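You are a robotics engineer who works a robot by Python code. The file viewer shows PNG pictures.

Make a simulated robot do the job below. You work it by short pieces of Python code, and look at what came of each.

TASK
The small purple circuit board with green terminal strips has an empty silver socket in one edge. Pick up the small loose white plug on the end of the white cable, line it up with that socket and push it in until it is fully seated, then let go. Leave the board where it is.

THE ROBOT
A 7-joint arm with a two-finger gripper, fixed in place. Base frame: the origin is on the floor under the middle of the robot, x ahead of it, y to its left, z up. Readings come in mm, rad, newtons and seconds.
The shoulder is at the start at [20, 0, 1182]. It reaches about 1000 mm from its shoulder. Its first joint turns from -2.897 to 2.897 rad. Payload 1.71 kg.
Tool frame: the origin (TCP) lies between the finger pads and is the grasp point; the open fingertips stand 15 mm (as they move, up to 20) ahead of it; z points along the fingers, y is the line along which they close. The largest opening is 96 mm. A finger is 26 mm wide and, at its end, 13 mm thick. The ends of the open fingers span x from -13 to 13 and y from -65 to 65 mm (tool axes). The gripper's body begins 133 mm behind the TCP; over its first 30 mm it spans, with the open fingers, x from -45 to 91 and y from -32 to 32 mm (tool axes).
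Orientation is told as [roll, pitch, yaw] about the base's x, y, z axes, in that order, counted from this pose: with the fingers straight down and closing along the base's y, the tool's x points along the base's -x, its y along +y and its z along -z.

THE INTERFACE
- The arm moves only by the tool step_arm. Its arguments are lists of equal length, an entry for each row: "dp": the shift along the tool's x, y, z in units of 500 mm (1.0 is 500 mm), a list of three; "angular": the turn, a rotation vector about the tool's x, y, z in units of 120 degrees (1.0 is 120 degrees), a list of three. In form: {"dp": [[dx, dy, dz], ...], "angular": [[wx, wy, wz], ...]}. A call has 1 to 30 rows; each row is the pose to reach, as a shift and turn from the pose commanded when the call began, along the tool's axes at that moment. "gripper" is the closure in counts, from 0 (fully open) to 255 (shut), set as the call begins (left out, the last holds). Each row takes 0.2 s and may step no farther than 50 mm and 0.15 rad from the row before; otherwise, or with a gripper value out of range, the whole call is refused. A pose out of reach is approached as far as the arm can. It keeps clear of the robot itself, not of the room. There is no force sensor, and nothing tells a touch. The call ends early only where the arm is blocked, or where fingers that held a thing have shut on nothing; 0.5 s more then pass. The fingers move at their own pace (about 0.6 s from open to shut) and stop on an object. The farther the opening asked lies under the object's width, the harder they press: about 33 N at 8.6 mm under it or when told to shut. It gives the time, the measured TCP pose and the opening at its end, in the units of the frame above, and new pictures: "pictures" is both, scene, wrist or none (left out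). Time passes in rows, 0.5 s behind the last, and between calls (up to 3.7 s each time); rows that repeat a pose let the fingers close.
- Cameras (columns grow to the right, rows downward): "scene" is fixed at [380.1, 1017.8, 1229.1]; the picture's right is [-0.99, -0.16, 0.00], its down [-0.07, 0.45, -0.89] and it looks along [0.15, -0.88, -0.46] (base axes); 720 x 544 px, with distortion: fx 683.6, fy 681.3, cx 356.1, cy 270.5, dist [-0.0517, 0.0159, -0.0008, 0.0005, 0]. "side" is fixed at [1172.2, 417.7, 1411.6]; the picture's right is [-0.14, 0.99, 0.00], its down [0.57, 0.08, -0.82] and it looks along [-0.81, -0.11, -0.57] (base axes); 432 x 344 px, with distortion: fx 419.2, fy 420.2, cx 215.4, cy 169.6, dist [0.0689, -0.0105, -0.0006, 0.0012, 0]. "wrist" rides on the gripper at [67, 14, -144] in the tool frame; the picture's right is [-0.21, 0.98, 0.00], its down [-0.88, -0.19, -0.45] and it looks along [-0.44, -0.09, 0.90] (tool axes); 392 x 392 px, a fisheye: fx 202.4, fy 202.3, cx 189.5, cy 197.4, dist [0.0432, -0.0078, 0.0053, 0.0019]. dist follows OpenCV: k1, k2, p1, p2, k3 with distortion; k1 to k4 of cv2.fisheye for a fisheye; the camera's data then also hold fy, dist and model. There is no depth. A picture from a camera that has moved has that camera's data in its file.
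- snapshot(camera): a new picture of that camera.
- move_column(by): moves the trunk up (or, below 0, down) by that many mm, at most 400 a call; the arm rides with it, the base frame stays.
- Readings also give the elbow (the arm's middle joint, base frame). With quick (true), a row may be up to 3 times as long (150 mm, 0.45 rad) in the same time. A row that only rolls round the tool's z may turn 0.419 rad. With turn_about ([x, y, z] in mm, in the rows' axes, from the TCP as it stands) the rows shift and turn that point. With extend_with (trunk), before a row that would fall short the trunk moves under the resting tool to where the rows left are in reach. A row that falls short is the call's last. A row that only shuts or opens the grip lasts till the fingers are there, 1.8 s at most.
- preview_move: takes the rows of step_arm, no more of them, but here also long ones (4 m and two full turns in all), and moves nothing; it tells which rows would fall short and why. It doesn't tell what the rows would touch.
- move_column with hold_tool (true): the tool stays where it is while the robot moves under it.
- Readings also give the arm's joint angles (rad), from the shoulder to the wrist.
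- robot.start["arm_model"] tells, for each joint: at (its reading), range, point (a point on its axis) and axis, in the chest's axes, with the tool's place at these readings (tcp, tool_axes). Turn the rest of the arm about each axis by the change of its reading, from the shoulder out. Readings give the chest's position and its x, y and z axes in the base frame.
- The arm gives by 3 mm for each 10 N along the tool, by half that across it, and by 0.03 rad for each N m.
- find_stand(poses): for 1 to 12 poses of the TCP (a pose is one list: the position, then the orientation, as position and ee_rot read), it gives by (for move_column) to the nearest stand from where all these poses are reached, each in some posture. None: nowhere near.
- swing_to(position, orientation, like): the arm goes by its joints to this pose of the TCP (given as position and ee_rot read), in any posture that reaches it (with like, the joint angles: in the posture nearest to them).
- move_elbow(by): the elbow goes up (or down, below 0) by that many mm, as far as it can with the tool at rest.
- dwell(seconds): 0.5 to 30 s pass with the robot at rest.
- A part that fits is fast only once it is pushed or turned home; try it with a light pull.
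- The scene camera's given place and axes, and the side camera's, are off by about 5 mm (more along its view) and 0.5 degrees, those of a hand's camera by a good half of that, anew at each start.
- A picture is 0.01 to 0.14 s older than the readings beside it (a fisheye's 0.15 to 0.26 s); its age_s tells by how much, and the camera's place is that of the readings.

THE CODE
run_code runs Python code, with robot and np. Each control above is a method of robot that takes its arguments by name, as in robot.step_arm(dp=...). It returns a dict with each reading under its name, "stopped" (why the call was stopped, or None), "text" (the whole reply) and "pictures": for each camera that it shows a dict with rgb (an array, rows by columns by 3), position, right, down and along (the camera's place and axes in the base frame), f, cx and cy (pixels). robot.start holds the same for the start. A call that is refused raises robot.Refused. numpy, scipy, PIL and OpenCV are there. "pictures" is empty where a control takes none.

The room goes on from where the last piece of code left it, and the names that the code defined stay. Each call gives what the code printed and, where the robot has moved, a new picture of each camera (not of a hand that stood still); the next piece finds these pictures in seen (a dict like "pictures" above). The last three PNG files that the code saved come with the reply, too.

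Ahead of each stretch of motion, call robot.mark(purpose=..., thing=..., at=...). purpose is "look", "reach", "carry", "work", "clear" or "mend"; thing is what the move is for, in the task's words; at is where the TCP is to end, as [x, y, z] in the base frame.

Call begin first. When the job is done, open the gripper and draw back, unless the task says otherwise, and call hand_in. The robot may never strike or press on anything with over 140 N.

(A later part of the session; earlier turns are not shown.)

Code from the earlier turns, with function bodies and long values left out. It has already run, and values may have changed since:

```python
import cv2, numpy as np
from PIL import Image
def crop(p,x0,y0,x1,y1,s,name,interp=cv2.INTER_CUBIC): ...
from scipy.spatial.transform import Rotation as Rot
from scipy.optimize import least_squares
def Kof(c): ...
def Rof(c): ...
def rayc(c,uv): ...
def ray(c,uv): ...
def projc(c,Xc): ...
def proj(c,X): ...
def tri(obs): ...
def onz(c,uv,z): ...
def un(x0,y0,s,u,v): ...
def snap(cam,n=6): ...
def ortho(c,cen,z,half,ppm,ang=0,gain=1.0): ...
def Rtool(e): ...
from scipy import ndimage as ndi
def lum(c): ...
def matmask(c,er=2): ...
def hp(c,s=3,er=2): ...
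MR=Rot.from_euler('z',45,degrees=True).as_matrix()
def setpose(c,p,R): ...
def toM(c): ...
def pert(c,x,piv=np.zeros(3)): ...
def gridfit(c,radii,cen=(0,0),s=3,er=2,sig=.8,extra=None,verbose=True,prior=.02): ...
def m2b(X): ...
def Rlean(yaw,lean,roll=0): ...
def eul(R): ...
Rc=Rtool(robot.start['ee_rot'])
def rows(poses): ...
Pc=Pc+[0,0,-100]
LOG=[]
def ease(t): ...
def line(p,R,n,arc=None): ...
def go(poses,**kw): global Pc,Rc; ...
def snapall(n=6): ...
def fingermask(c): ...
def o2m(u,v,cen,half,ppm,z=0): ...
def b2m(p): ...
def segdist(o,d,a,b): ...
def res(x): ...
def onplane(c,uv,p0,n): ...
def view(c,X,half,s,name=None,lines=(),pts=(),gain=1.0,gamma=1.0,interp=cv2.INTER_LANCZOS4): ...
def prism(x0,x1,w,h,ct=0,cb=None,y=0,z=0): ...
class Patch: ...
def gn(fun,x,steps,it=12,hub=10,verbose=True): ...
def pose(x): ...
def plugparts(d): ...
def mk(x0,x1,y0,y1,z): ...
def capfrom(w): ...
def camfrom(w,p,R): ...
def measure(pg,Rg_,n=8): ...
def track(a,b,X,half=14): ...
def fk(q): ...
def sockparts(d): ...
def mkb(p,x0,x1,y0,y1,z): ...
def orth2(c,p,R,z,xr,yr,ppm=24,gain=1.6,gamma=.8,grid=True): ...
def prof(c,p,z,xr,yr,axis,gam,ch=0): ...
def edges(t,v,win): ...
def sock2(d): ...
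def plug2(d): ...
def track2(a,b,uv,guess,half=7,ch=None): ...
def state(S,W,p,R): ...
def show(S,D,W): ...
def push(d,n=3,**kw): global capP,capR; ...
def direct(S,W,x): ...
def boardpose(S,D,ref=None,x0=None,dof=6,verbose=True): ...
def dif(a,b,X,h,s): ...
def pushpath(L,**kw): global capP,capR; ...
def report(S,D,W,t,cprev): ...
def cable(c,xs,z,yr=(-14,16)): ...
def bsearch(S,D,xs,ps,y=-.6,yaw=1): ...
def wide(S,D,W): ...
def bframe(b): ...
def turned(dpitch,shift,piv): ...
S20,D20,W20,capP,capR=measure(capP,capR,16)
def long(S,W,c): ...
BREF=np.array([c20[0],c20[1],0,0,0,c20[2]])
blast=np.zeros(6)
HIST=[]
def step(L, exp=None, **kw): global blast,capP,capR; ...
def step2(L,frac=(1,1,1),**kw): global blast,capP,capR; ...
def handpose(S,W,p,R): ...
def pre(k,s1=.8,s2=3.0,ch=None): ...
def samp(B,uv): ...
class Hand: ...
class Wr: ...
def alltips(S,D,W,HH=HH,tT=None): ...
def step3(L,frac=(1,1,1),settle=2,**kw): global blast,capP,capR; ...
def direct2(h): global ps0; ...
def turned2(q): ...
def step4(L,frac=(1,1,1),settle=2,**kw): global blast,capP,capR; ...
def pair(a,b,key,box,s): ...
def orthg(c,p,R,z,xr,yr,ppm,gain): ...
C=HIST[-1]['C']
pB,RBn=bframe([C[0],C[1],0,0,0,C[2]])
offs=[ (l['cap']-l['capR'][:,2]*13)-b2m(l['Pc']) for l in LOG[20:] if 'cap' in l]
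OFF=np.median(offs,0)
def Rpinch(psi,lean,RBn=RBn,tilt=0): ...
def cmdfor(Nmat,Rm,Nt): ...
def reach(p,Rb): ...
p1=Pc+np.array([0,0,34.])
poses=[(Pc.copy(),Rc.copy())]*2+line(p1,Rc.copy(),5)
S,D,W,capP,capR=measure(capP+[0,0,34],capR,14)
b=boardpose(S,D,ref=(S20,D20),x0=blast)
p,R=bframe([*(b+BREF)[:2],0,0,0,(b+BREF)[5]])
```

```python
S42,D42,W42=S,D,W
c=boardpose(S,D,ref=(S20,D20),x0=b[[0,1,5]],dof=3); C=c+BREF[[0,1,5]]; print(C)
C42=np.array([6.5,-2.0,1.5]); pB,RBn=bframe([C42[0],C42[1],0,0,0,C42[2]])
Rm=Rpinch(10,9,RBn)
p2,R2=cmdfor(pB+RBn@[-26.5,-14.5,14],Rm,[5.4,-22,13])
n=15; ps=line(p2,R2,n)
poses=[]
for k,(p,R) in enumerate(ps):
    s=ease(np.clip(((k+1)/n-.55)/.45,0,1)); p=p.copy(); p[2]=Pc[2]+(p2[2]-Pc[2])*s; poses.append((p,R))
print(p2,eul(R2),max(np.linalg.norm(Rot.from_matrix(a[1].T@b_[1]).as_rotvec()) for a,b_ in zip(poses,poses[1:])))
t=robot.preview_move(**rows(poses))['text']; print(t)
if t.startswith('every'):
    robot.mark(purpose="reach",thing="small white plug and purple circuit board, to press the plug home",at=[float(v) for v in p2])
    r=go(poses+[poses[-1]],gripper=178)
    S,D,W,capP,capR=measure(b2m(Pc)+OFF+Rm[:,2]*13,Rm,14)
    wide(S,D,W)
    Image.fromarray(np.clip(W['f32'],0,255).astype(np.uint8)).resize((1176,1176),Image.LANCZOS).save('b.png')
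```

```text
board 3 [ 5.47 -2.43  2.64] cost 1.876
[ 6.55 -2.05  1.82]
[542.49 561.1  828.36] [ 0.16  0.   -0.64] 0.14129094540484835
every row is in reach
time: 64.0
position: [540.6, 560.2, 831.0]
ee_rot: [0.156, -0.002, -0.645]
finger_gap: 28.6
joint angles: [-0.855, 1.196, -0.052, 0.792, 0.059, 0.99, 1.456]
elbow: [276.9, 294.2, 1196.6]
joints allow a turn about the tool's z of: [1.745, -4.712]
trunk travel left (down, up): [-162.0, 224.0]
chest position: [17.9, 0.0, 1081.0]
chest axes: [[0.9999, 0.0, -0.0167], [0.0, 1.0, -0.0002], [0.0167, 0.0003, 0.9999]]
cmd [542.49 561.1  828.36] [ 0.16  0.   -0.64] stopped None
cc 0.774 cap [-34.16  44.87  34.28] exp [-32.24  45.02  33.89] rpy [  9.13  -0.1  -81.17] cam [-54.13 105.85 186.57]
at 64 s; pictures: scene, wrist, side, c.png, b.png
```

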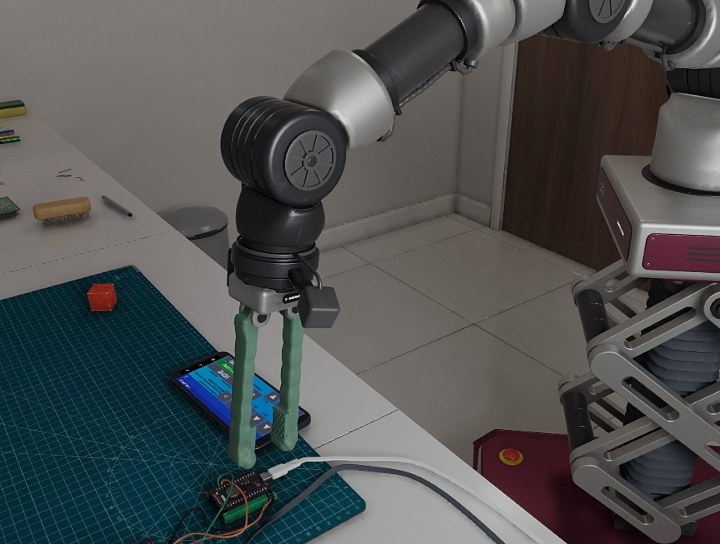

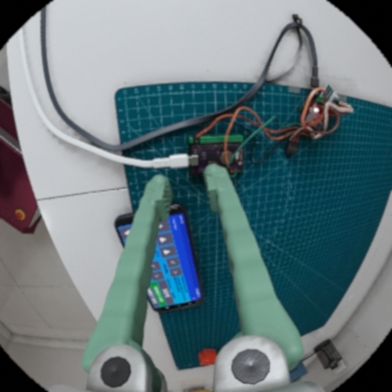

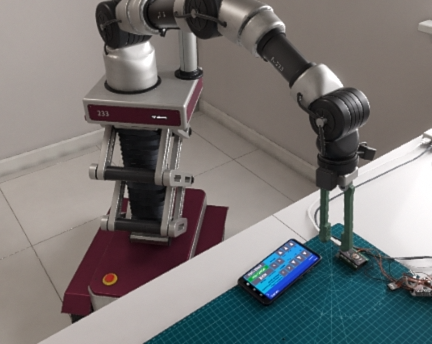

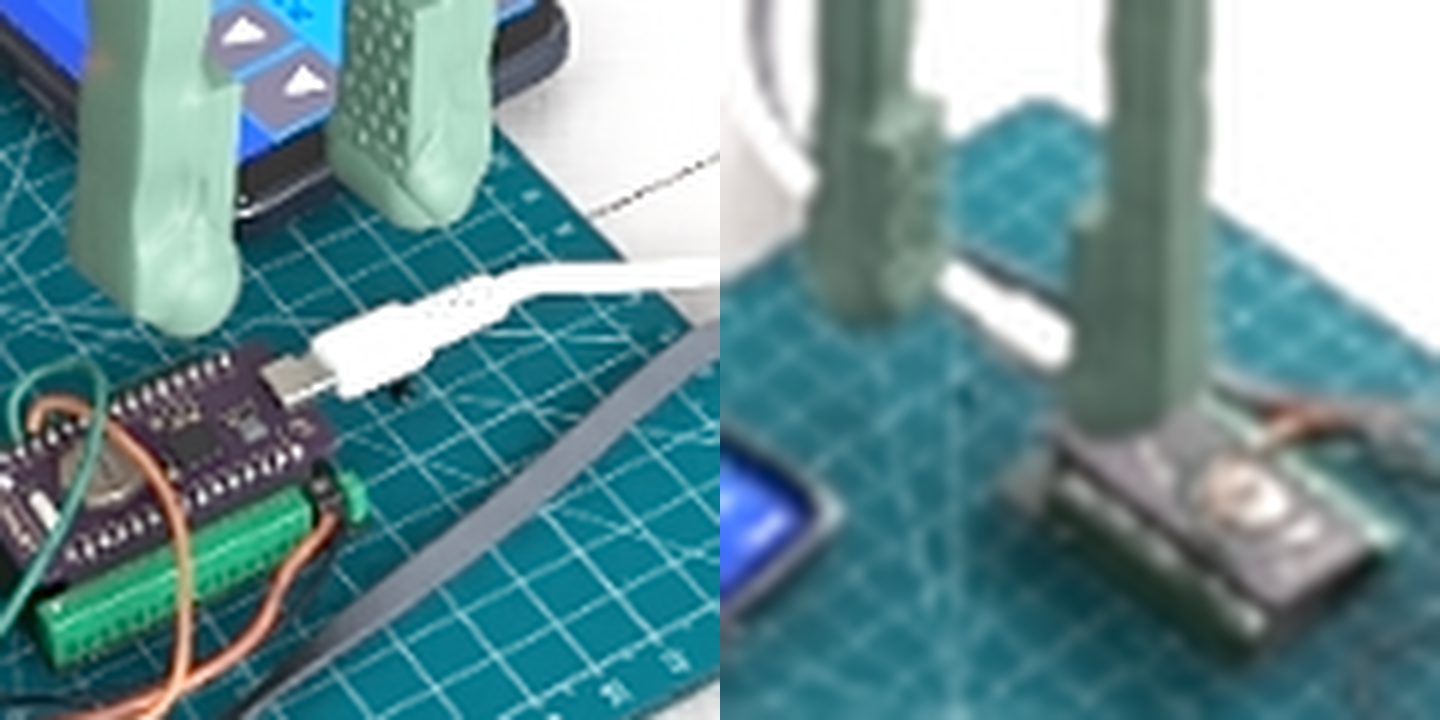

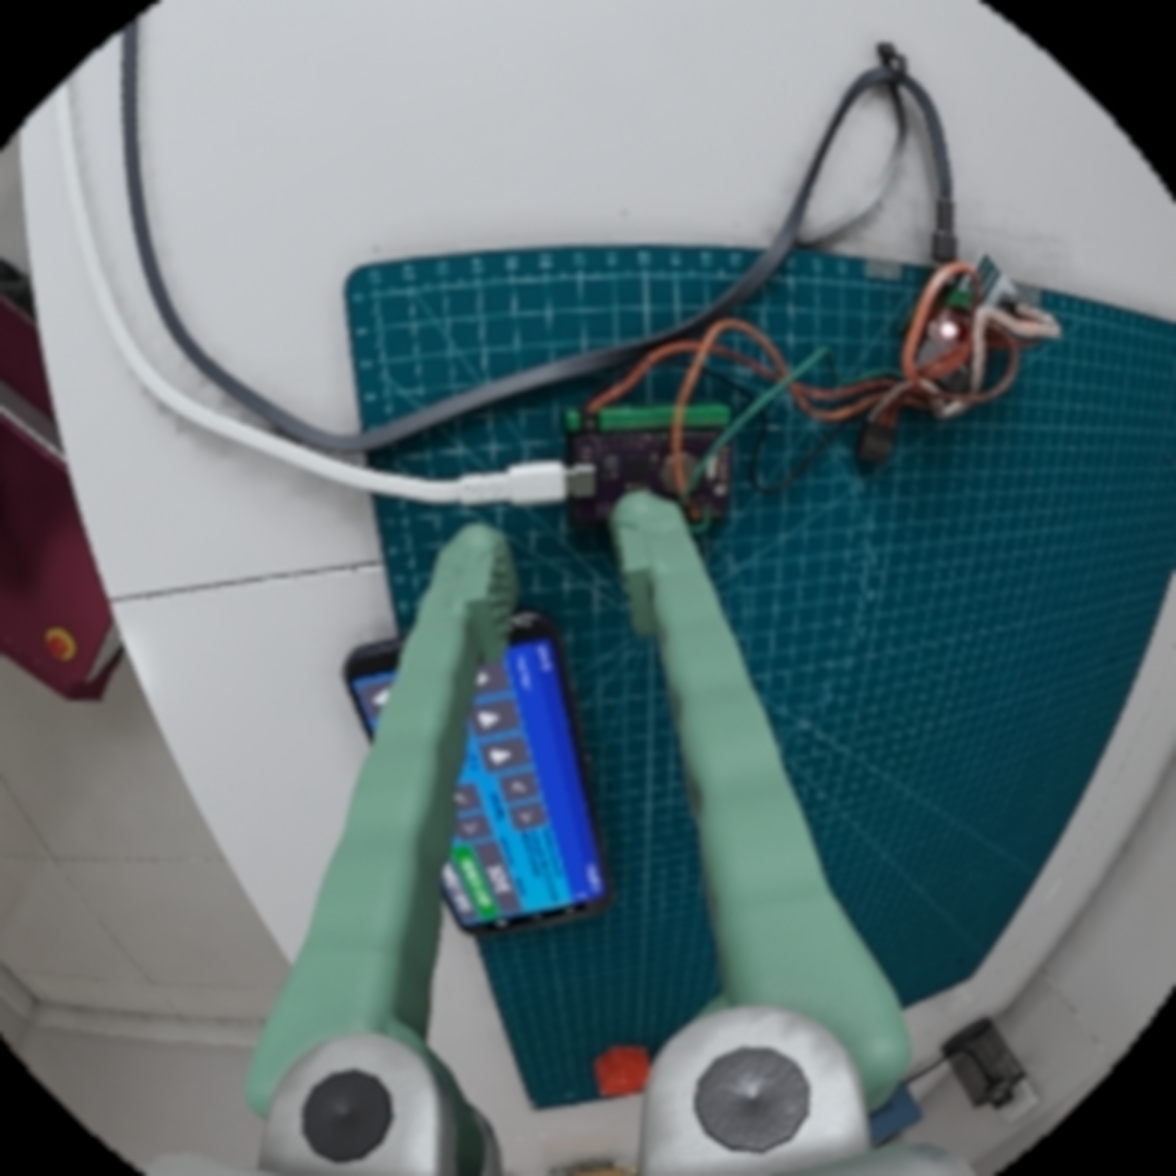

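```python
S43,D43,W43=S,D,W
def circ(c,X,r=7.5):
    v=X-c['position']; v/=np.linalg.norm(v); a=np.cross(v,[0,0,1.]); a/=np.linalg.norm(a); b=np.cross(v,a)
    t=np.linspace(0,2*np.pi,40); return X+r*(np.outer(np.cos(t),a)+np.outer(np.sin(t),b))
def boxl(p,R,x0,x1,hy,hz):
    P=np.array([[x0,-hy,hz],[x1,-hy,hz],[x1,hy,hz],[x0,hy,hz],[x0,-hy,hz],[x0,hy,hz],[x0,hy,-hz],[x1,hy,-hz],[x1,hy,hz]]); return p+P@R.T
def overlay(S,D,W,capP,capR,half,pp,Rp,draw=True):
    ims=[]
    for c,h,s,g in((S,42,10,1.3),(W,42,10,1.2)):
        L=[(circ(c,capP+capR@[sx*5.4,sy*half,0]),(255,0,0) if sx>0 else (255,160,0)) for sx in(1,-1) for sy in(1,-1)]
        L+=[(boxl(pp,Rp,-18.7,-3,5.5,3.25),(0,0,255)),(boxl(pp,Rp,-33,-18.7,3.85,2.4),(0,0,255))]
        ims.append(view(c,pp+Rp@[-4,0,6],h,s,lines=L if draw else (),gain=g,gamma=.8))
    return np.hstack(ims)
Rp=RBn@Rot.from_euler('z',2,degrees=True).as_matrix()
Image.fromarray(overlay(S,D,W,capP,capR,22.3,pB,Rp)).save('a.png')
Image.fromarray(np.vstack([orth2(k,pB,RBn,0.5,(-45,25),13,20,g,.8) for k,g in((S,1.1),(W,1.1))])).save('b.png')
for sy in(-1,1): print(RBn.T@(capP+capR@[5.4,sy*22.3,0]-pB))
```

```text
[-28.71 -15.07  14.28]
[14.54 -6.83 21.36]
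at 64 s; pictures: a.png, b.png
```

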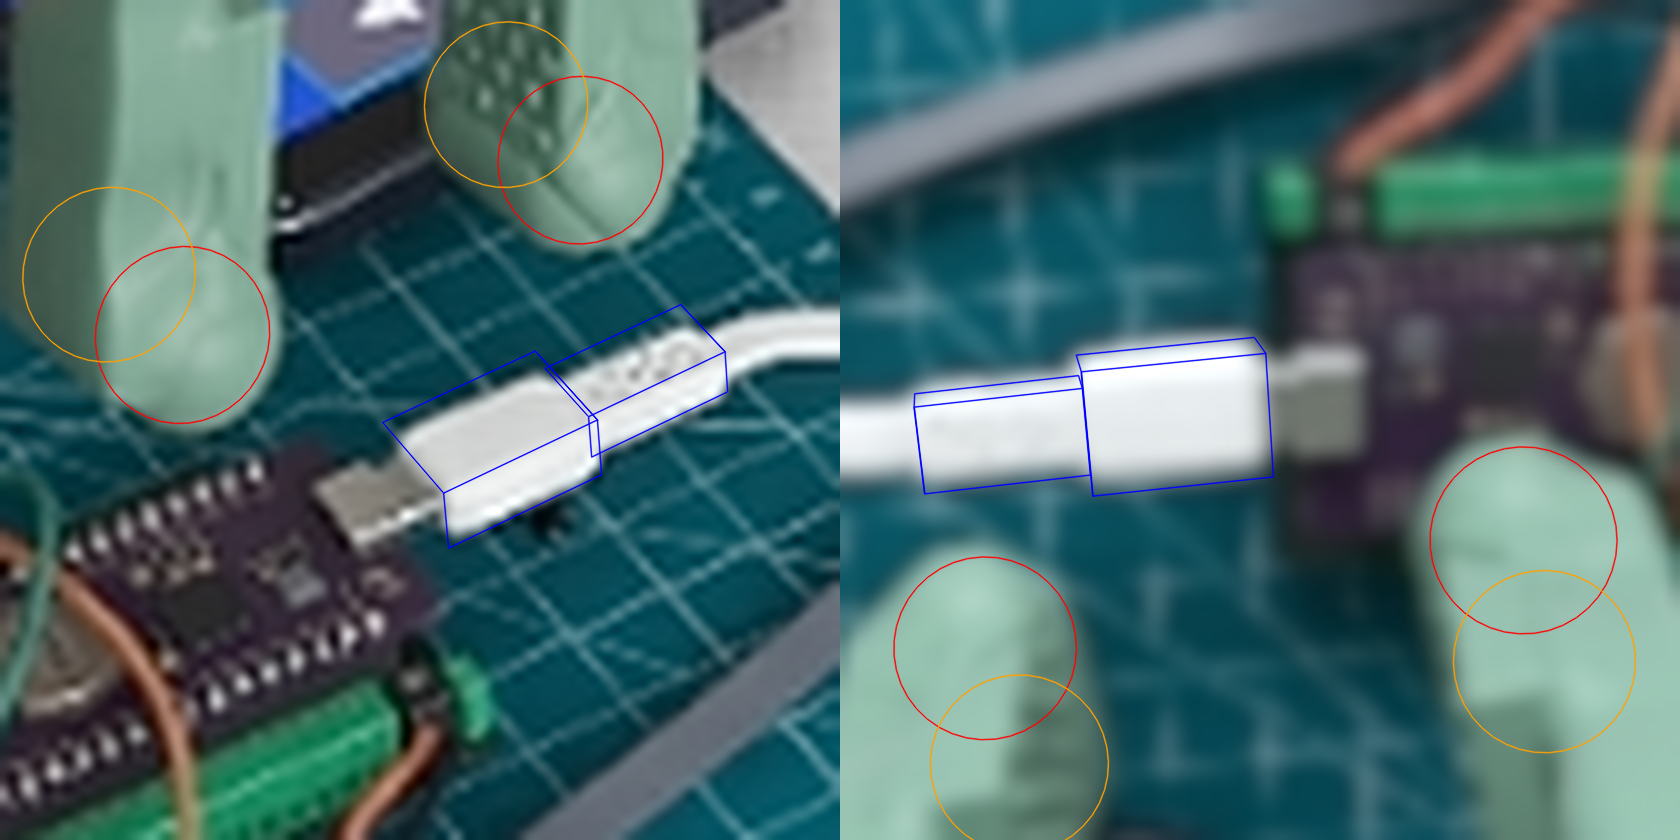

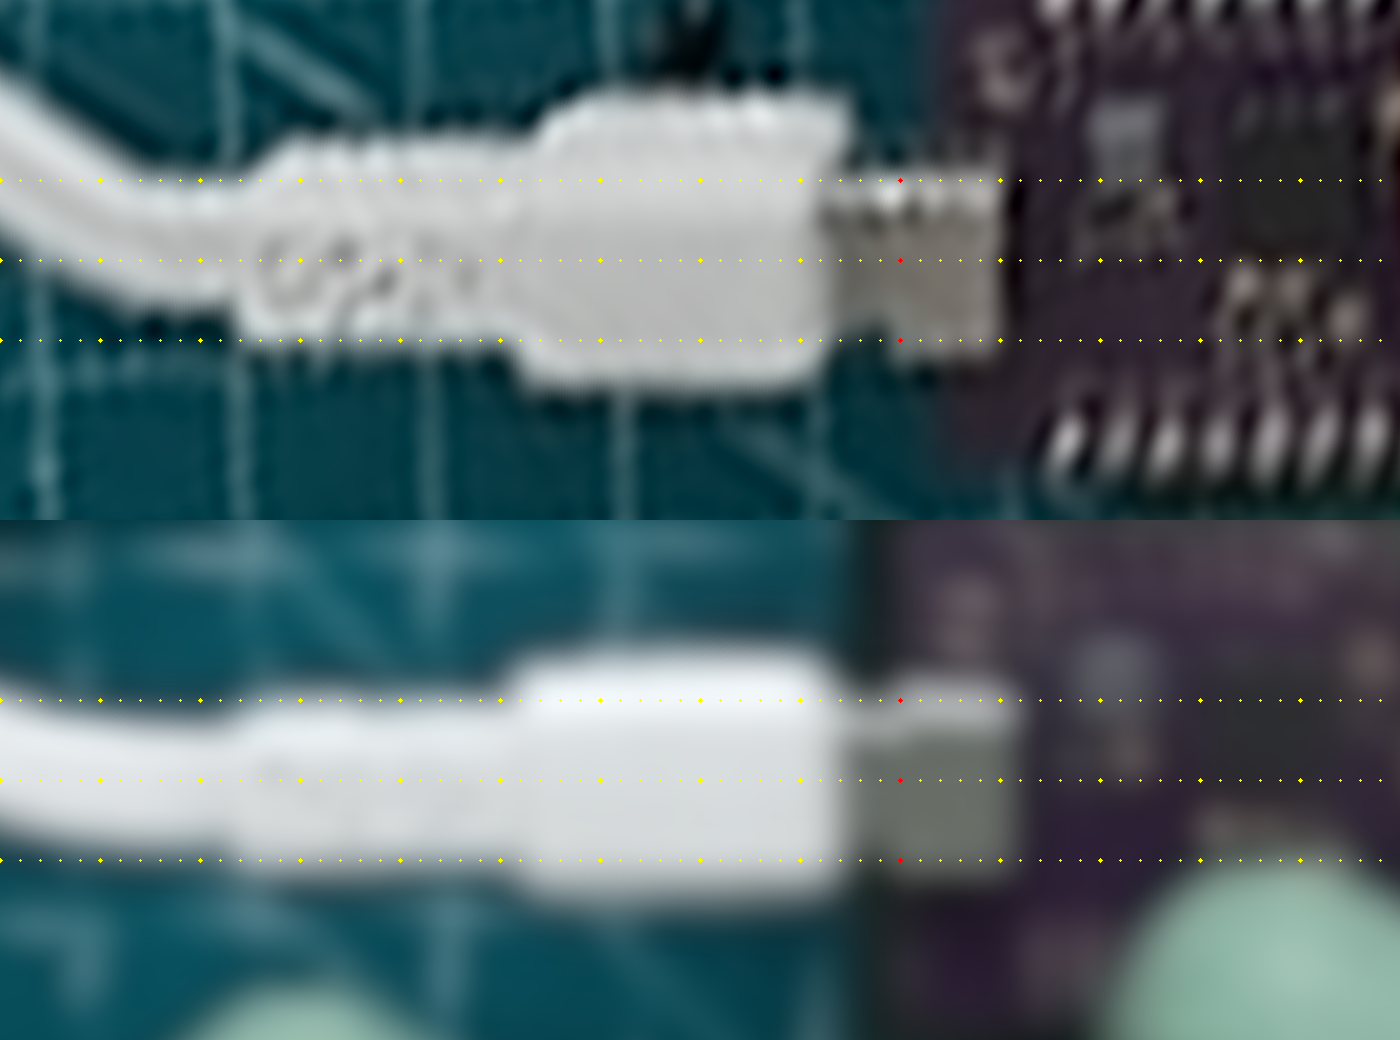

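```python
def plugpose(S,W,x0=None,ref=None):
    # plug against state 43, in the board frame of state 42: dx,dy,dz,pitch,yaw about the mouth
    ref=ref or (S43,W43)
    a,b_=np.meshgrid(np.arange(-36,-1.5,.5),np.arange(-2.5,9.5,.5)); Q=np.c_[a.ravel(),b_.ravel(),np.zeros(a.size)]
    items=[]
    for c,c0 in zip((S,W),ref):
        def pre(k):
            L=np.log(k['f32'][...,0]+40); return ndi.spline_filter(cv2.GaussianBlur(L,(0,0),.8)-cv2.GaussianBlur(L,(0,0),2.))
        T=ndi.map_coordinates(pre(c0),proj(c0,pB+Q@RBn.T).T[::-1],prefilter=False); items.append((c,pre(c),T))
    def f(x):
        p,R=pose([x[0],x[1],x[2],0,x[3],x[4]])
        return np.concatenate([ndi.map_coordinates(B,proj(c,pB+(p+Q@R.T)@RBn.T).T[::-1],prefilter=False)-T for c,B,T in items]+[[x[2]*.1]*30])
    return least_squares(f,np.zeros(5) if x0 is None else x0,loss='soft_l1',f_scale=.03).x
def board43(S,W,x0=None):
    a,b_=np.meshgrid(np.arange(1,51,.6),np.arange(7,14,.6)); Q=np.c_[a.ravel(),b_.ravel(),np.full(a.size,-1.2)]
    a,b_=np.meshgrid(np.arange(-1,52,.6),np.arange(13,23,.6)); Q=np.r_[Q,np.c_[a.ravel(),b_.ravel(),np.full(a.size,-5.)]]
    a,b_=np.meshgrid(np.arange(2.5,7.5,.4),np.arange(-5,7,.4)); Q=np.r_[Q,np.c_[a.ravel(),b_.ravel(),np.full(a.size,.5)]]
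    out=[]
    for c,c0 in((S,S43),(W,W43)):
        def pre(k):
            L=np.log(lum(k)+15); return ndi.spline_filter(cv2.GaussianBlur(L,(0,0),.8)-cv2.GaussianBlur(L,(0,0),2.5))
        T=ndi.map_coordinates(pre(c0),proj(c0,pB+Q@RBn.T).T[::-1],prefilter=False); B=pre(c)
        def f(x):
            p,R=pose([x[0],x[1],0,0,0,x[2]]); return ndi.map_coordinates(B,proj(c,pB+(p+Q@R.T)@RBn.T).T[::-1],prefilter=False)-T
        out.append(least_squares(f,np.zeros(3) if x0 is None else x0,loss='cauchy',f_scale=.03).x)
    return np.array(out)
PH=[]; pl=np.zeros(5); bl=np.zeros(3)
def report(S,D,W,gap,gp=(0,0),gb=(0,0)):
    global pl,bl
    half=gap/2+7.6
    bb=board43(S,W,bl+[*gb,0]); bl=bb.mean(0); pl=plugpose(S,W,pl+[*gp,0,0,0])
    N,F=[RBn.T@(capP+capR@[5.4,sy*half,0]-pB) for sy in(-1,1)]
    print('near',N,'far',F,'\nboard S/W',bb.ravel(),'\nplug',pl,'deeper by %.2f'%(pl[0]-bl[0]))
    PH.append(dict(S=S,D=D,W=W,N=N,F=F,b=bl,p=pl))
    ims=[]
    for s,w,cc in((S43,W43,np.zeros(3)),(S,W,bl)):
        p,R=pose([cc[0],cc[1],0,0,0,cc[2]]); ims.append(np.vstack([orth2(k,pB+RBn@p,RBn@R,0.5,(-37,13),14,17,g,.8) for k,g in((s,1.3),(w,1.15))]))
    Image.fromarray(np.hstack(ims)).save('b.png'); wide(S,D,W)
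def step5(L,frac=(1,1,1),settle=1,gp=(0,0),gb=(0,0),**kw):
    global capP,capR
    L=list(L)+[L[-1]]*settle
    r=go([(Pc+MR@RBn@np.array(q,float),Rc.copy()) for q in L],**kw)
    S,D,W,capP,capR=measure(capP+RBn@(np.array(L[-1])*frac),capR,14)
    report(S,D,W,r['finger_gap'],gp,gb); return S,D,W
at=lambda q:[float(v) for v in Pc+MR@RBn@np.array(q,float)]
q=np.array([1.5,1.0,-11.8])
robot.mark(purpose="reach",thing="small white plug and purple circuit board, to press the plug home",at=at(q))
S,D,W=step5([q*ease(k/4) for k in range(1,5)])
```

```text
time: 65.1
position: [541.6, 562.5, 819.7]
ee_rot: [0.155, -0.002, -0.644]
finger_gap: 28.6
joint angles: [-0.855, 1.22, -0.052, 0.777, 0.059, 0.981, 1.456]
elbow: [278.4, 292.0, 1185.7]
joints allow a turn about the tool's z of: [1.745, -4.712]
trunk travel left (down, up): [-162.0, 224.0]
chest position: [17.9, -0.2, 1081.0]
chest axes: [[0.9999, 0.0, -0.0167], [0.0, 1.0, -0.0001], [0.0167, 0.0001, 0.9999]]
cmd [542.9  562.86 816.56] [ 0.16  0.   -0.64] stopped None
cc 0.772 cap [-32.73  45.78  23.15] exp [-32.63  45.82  22.48] rpy [  8.86  -0.18 -81.67] cam [-51.47 107.25 175.4 ]
near [-26.93 -13.86   3.31] far [15.65 -6.12 10.06] 
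board S/W [ 0.    0.    0.01 -0.05  0.09 -0.22] 
plug [ 0.02  0.08  0.08 -0.09  0.14] deeper by 0.05
at 65 s; pictures: scene, wrist, side, b.png, c.png
```

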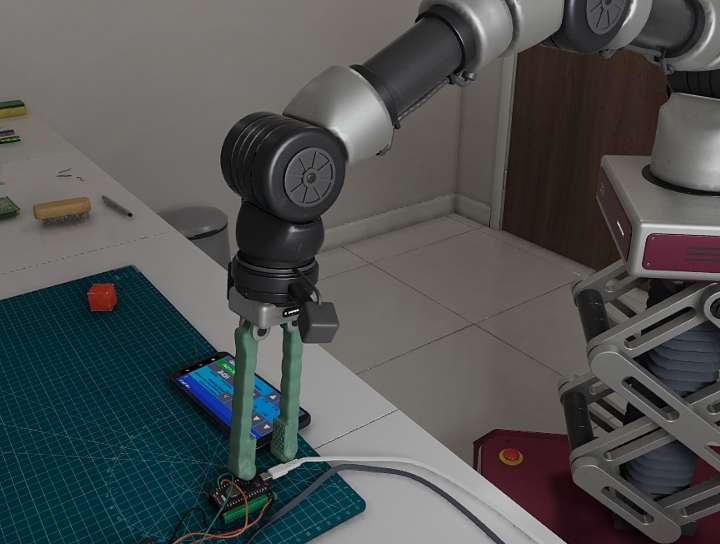

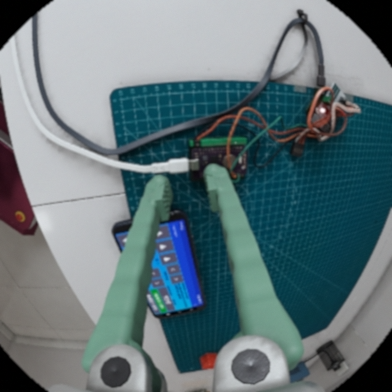

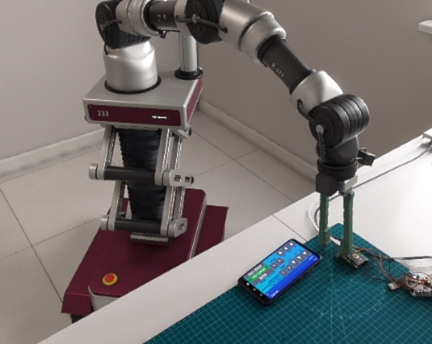

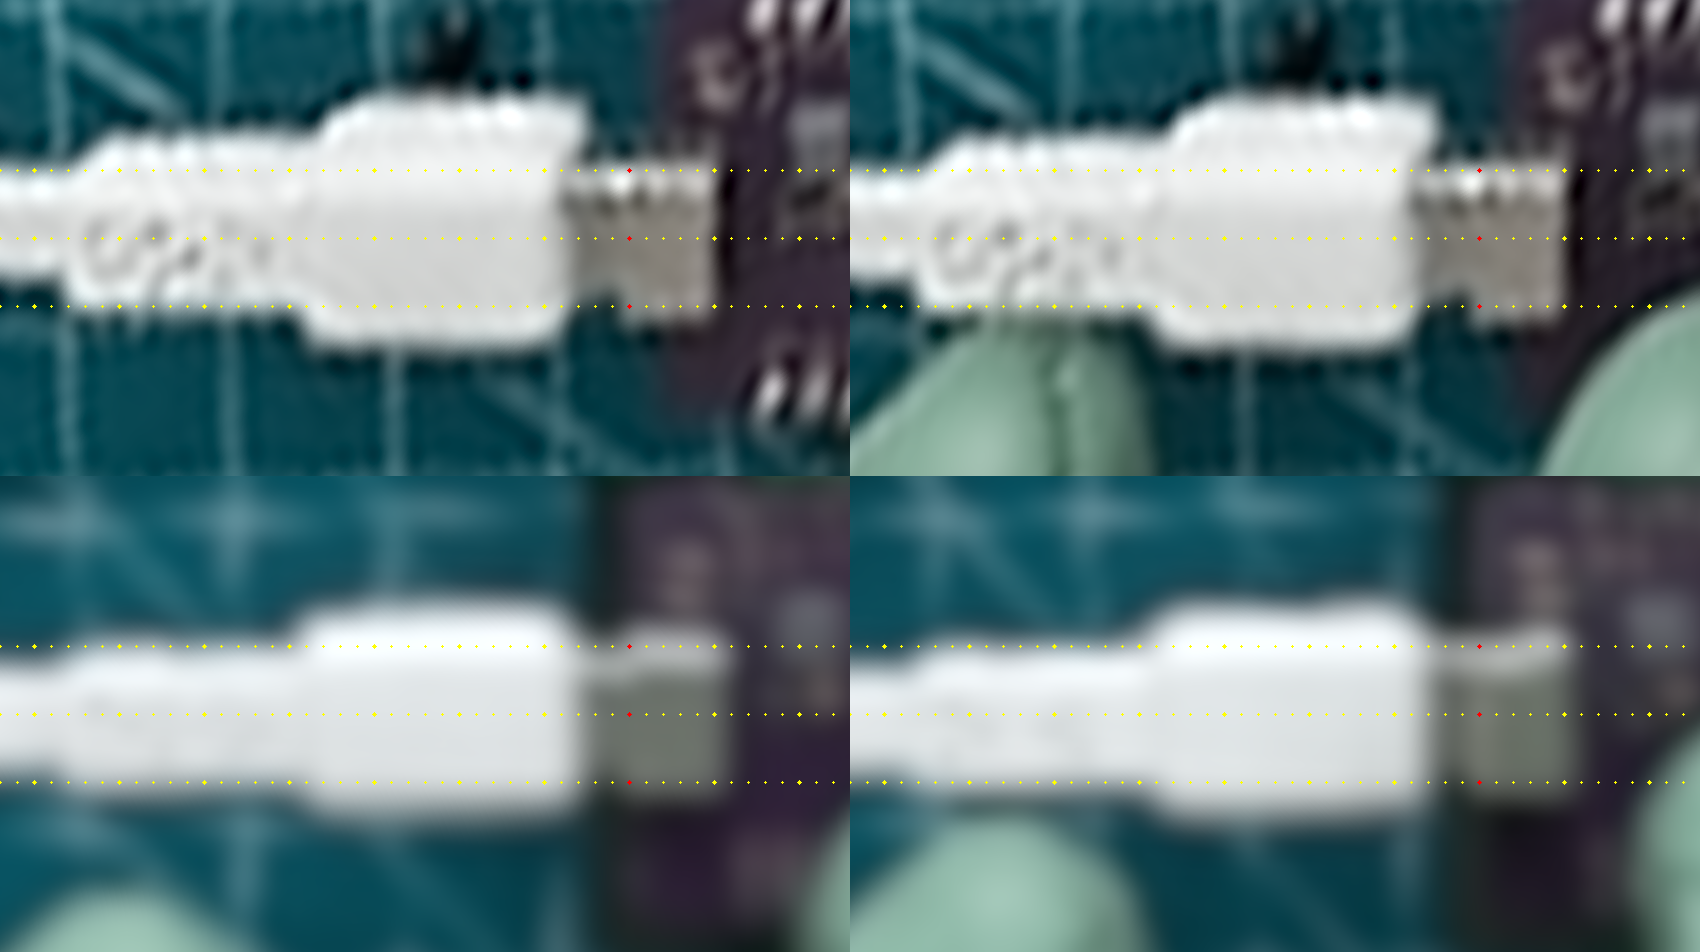

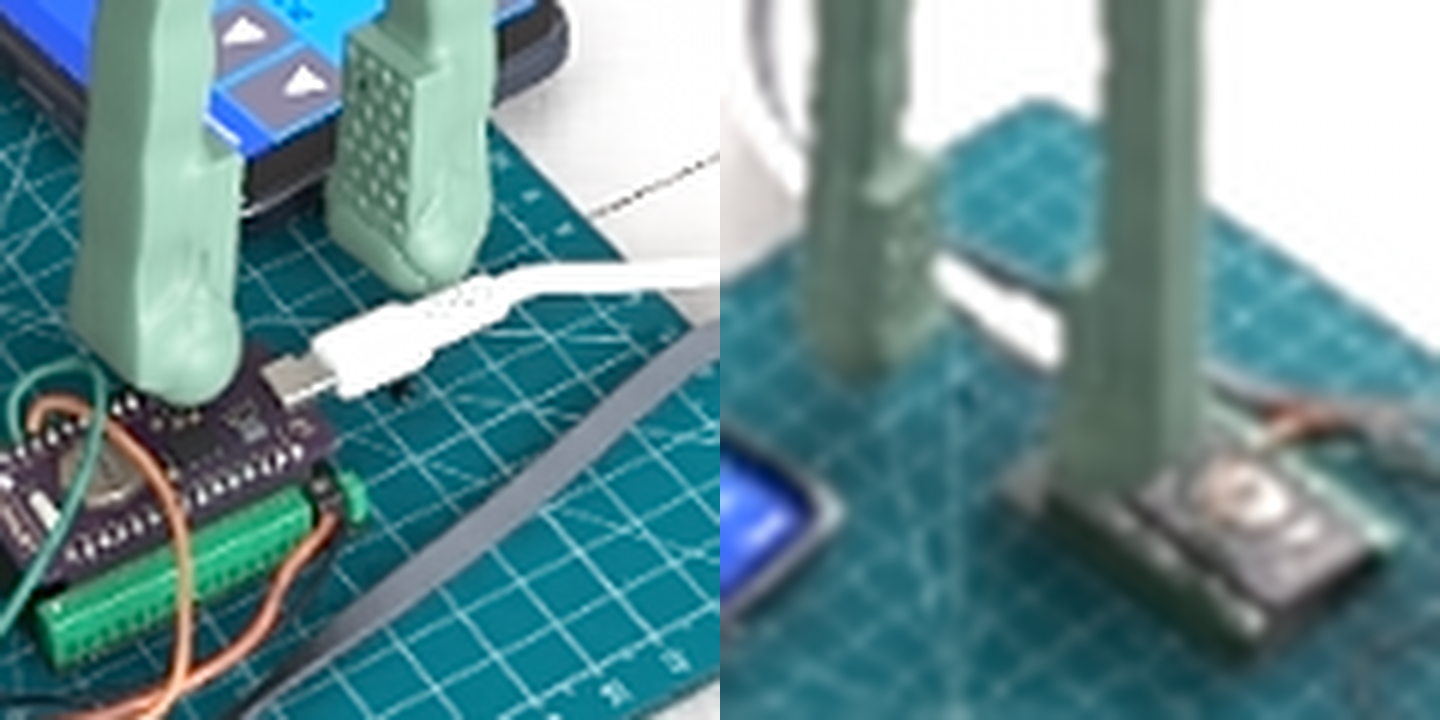

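```python
q=np.array([0.3,2.0,-1.6])
robot.mark(purpose="reach",thing="small white plug and purple circuit board, to press the plug home",at=at(q))
S,D,W=step5([(0.1,0.6,-1.2),(0.2,1.5,-1.6),q])
```

```text
time: 66.0
position: [540.7, 563.7, 818.8]
ee_rot: [0.156, -0.002, -0.644]
finger_gap: 28.6
joint angles: [-0.857, 1.227, -0.052, 0.761, 0.059, 0.986, 1.457]
elbow: [277.6, 294.9, 1186.8]
joints allow a turn about the tool's z of: [1.745, -4.712]
trunk travel left (down, up): [-162.0, 224.0]
chest position: [17.8, -0.3, 1081.0]
chest axes: [[0.9999, 0.0, -0.0166], [0.0, 1.0, 0.0], [0.0166, 0.0, 0.9999]]
cmd [541.76 564.52 814.96] [ 0.16  0.   -0.64] stopped None
cc 0.764 cap [-31.52  46.93  21.64] exp [-32.36  47.77  21.55] rpy [  8.97  -0.21 -81.65] cam [-50.61 108.43 173.84]
near [-25.76 -12.67   1.76] far [16.8  -4.92  8.59] 
board S/W [0.86 0.82 0.66 0.66 0.46 0.46] 
plug [ 0.55  0.15 -0.64  1.15 -0.33] deeper by -0.21
at 66 s; pictures: scene, wrist, side, b.png, c.png
```

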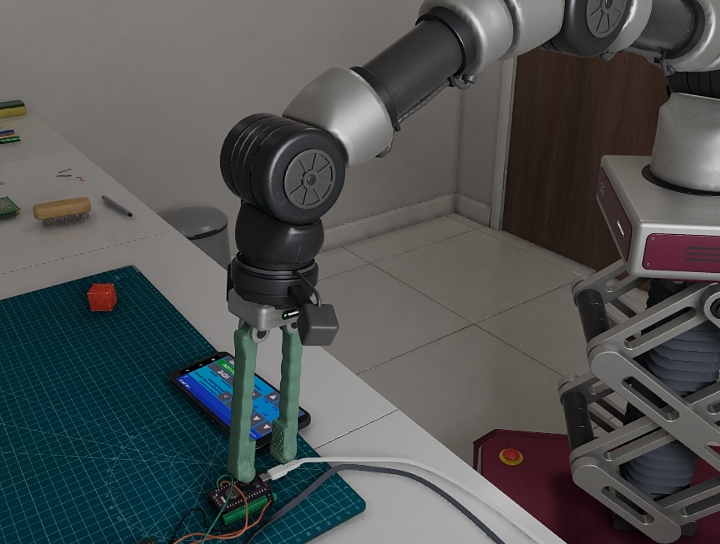

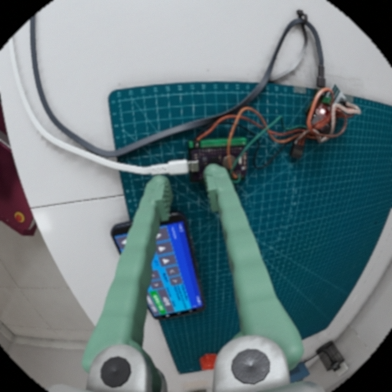

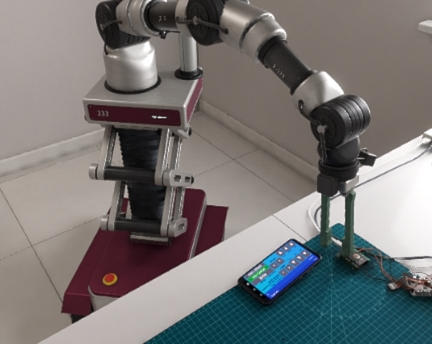

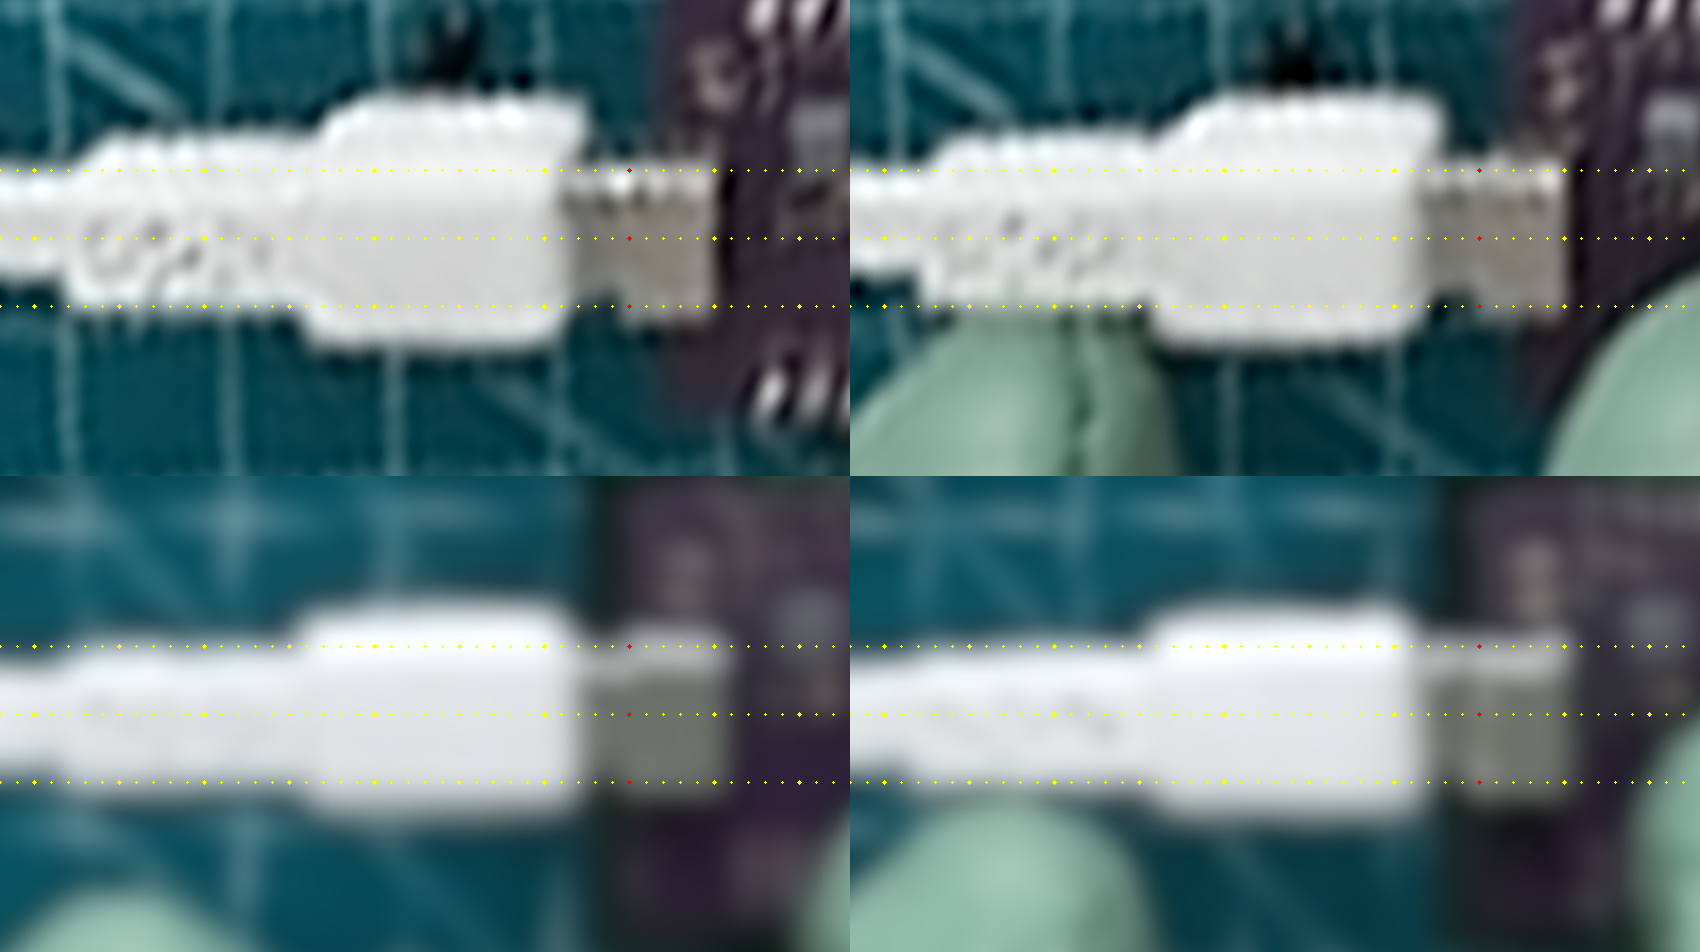

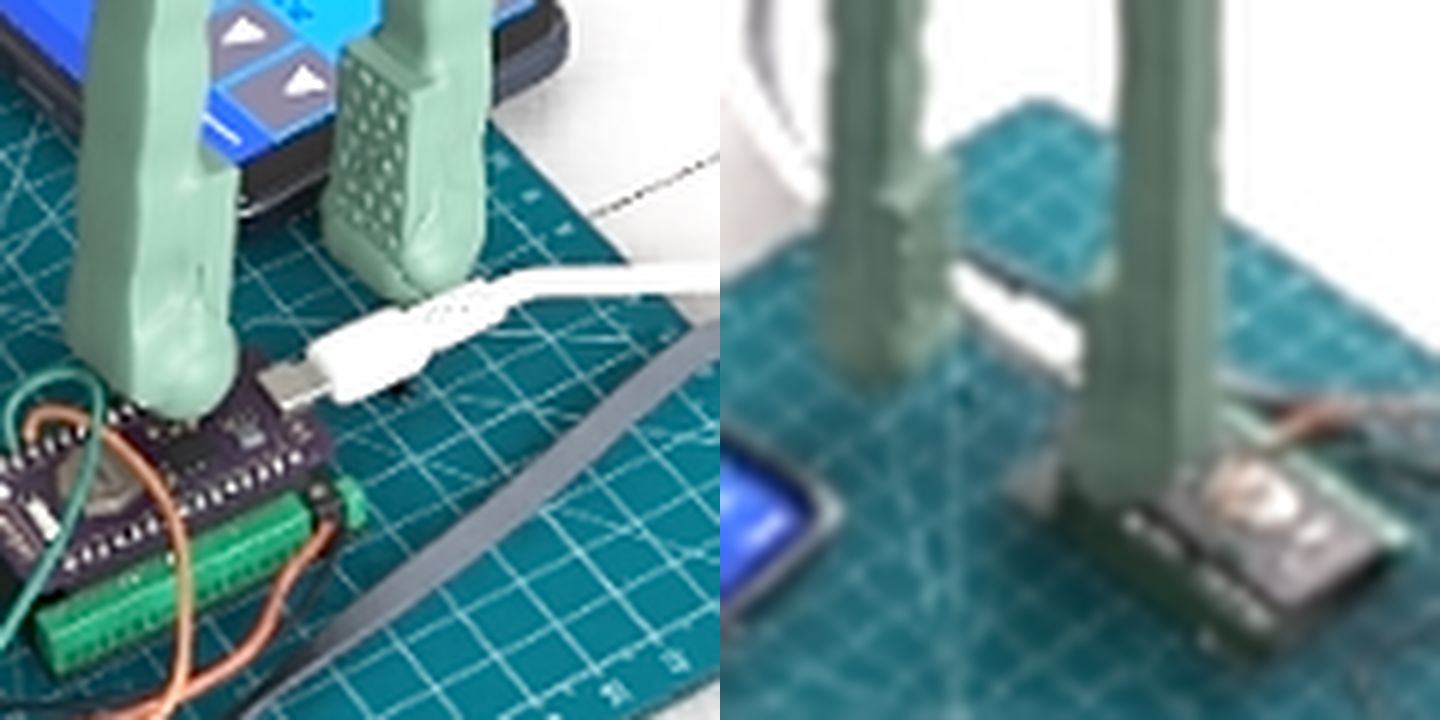

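```python
def turn5(q,piv):
    q=list(q)+[0]*(5-len(q)); P=pB+RBn@np.array(piv,float); l=capR[:,0].copy(); l[2]=0; l/=np.linalg.norm(l)
    Q=Rot.from_rotvec(-np.radians(q[3])*l+np.radians(q[4])*np.array([0,0,1.])).as_matrix()
    tcp=capP-capR[:,2]*13; tn=Q@(tcp-P)+P+RBn@np.array(q[:3],float)
    return Pc+MR@(tn-tcp),MR@Q@MR.T@Rc,Q@(capP-P)+P,Q@capR
def step6(L,piv,frac=(1,1,1),settle=1,gp=(0,0),gb=(0,0),**kw):
    global capP,capR
    L=list(L)+[L[-1]]*settle; T=[turn5(q,piv) for q in L]
    r=go([t[:2] for t in T],**kw)
    S,D,W,capP,capR=measure(T[-1][2]+RBn@(np.array(L[-1][:3])*frac),T[-1][3],14)
    report(S,D,W,r['finger_gap'],gp,gb); return S,D,W
piv=(17.9,-10.8,0.8)
L=[(0,0,-1.0,.8,-.5),(0.1,0,-2.5,1.7,-1.0),(0.2,-.2,-4.2,2.2,-1.3),(0.3,-.4,-5.5,2.2,-1.3)]
robot.mark(purpose="work",thing="purple circuit board, held down while the plug is pressed home",at=[float(v) for v in turn5(L[-1],piv)[0]])
S,D,W=step6(L,piv,frac=(0,0,.1))
```

```text
time: 67.1
position: [539.8, 564.6, 816.8]
ee_rot: [0.21, 0.001, -0.667]
finger_gap: 28.6
joint angles: [-0.86, 1.18, -0.054, 0.883, 0.068, 0.859, 1.473]
elbow: [275.5, 293.4, 1202.2]
joints allow a turn about the tool's z of: [1.745, -4.887]
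trunk travel left (down, up): [-162.0, 224.0]
chest position: [17.2, -0.5, 1082.6]
chest axes: [[0.9999, 0.0, -0.0159], [0.0, 1.0, 0.0007], [0.0159, -0.0007, 0.9999]]
cmd [541.44 564.26 808.54] [ 0.2   0.   -0.67] stopped None
cc 0.766 cap [-31.28  48.3   20.2 ] exp [-31.73  47.4   20.26] rpy [ 12.04  -0.05 -83.  ] cam [-56.95 108.81 171.83]
near [-25.32 -10.74  -0.82] far [17.   -4.07  8.32] 
board S/W [ 1.05  1.28  0.59  0.87  1.46 -0.1 ] 
plug [ 0.73  1.46 -0.06 -0.12  0.96] deeper by -0.23
at 67 s; pictures: scene, wrist, side, b.png, c.png
```

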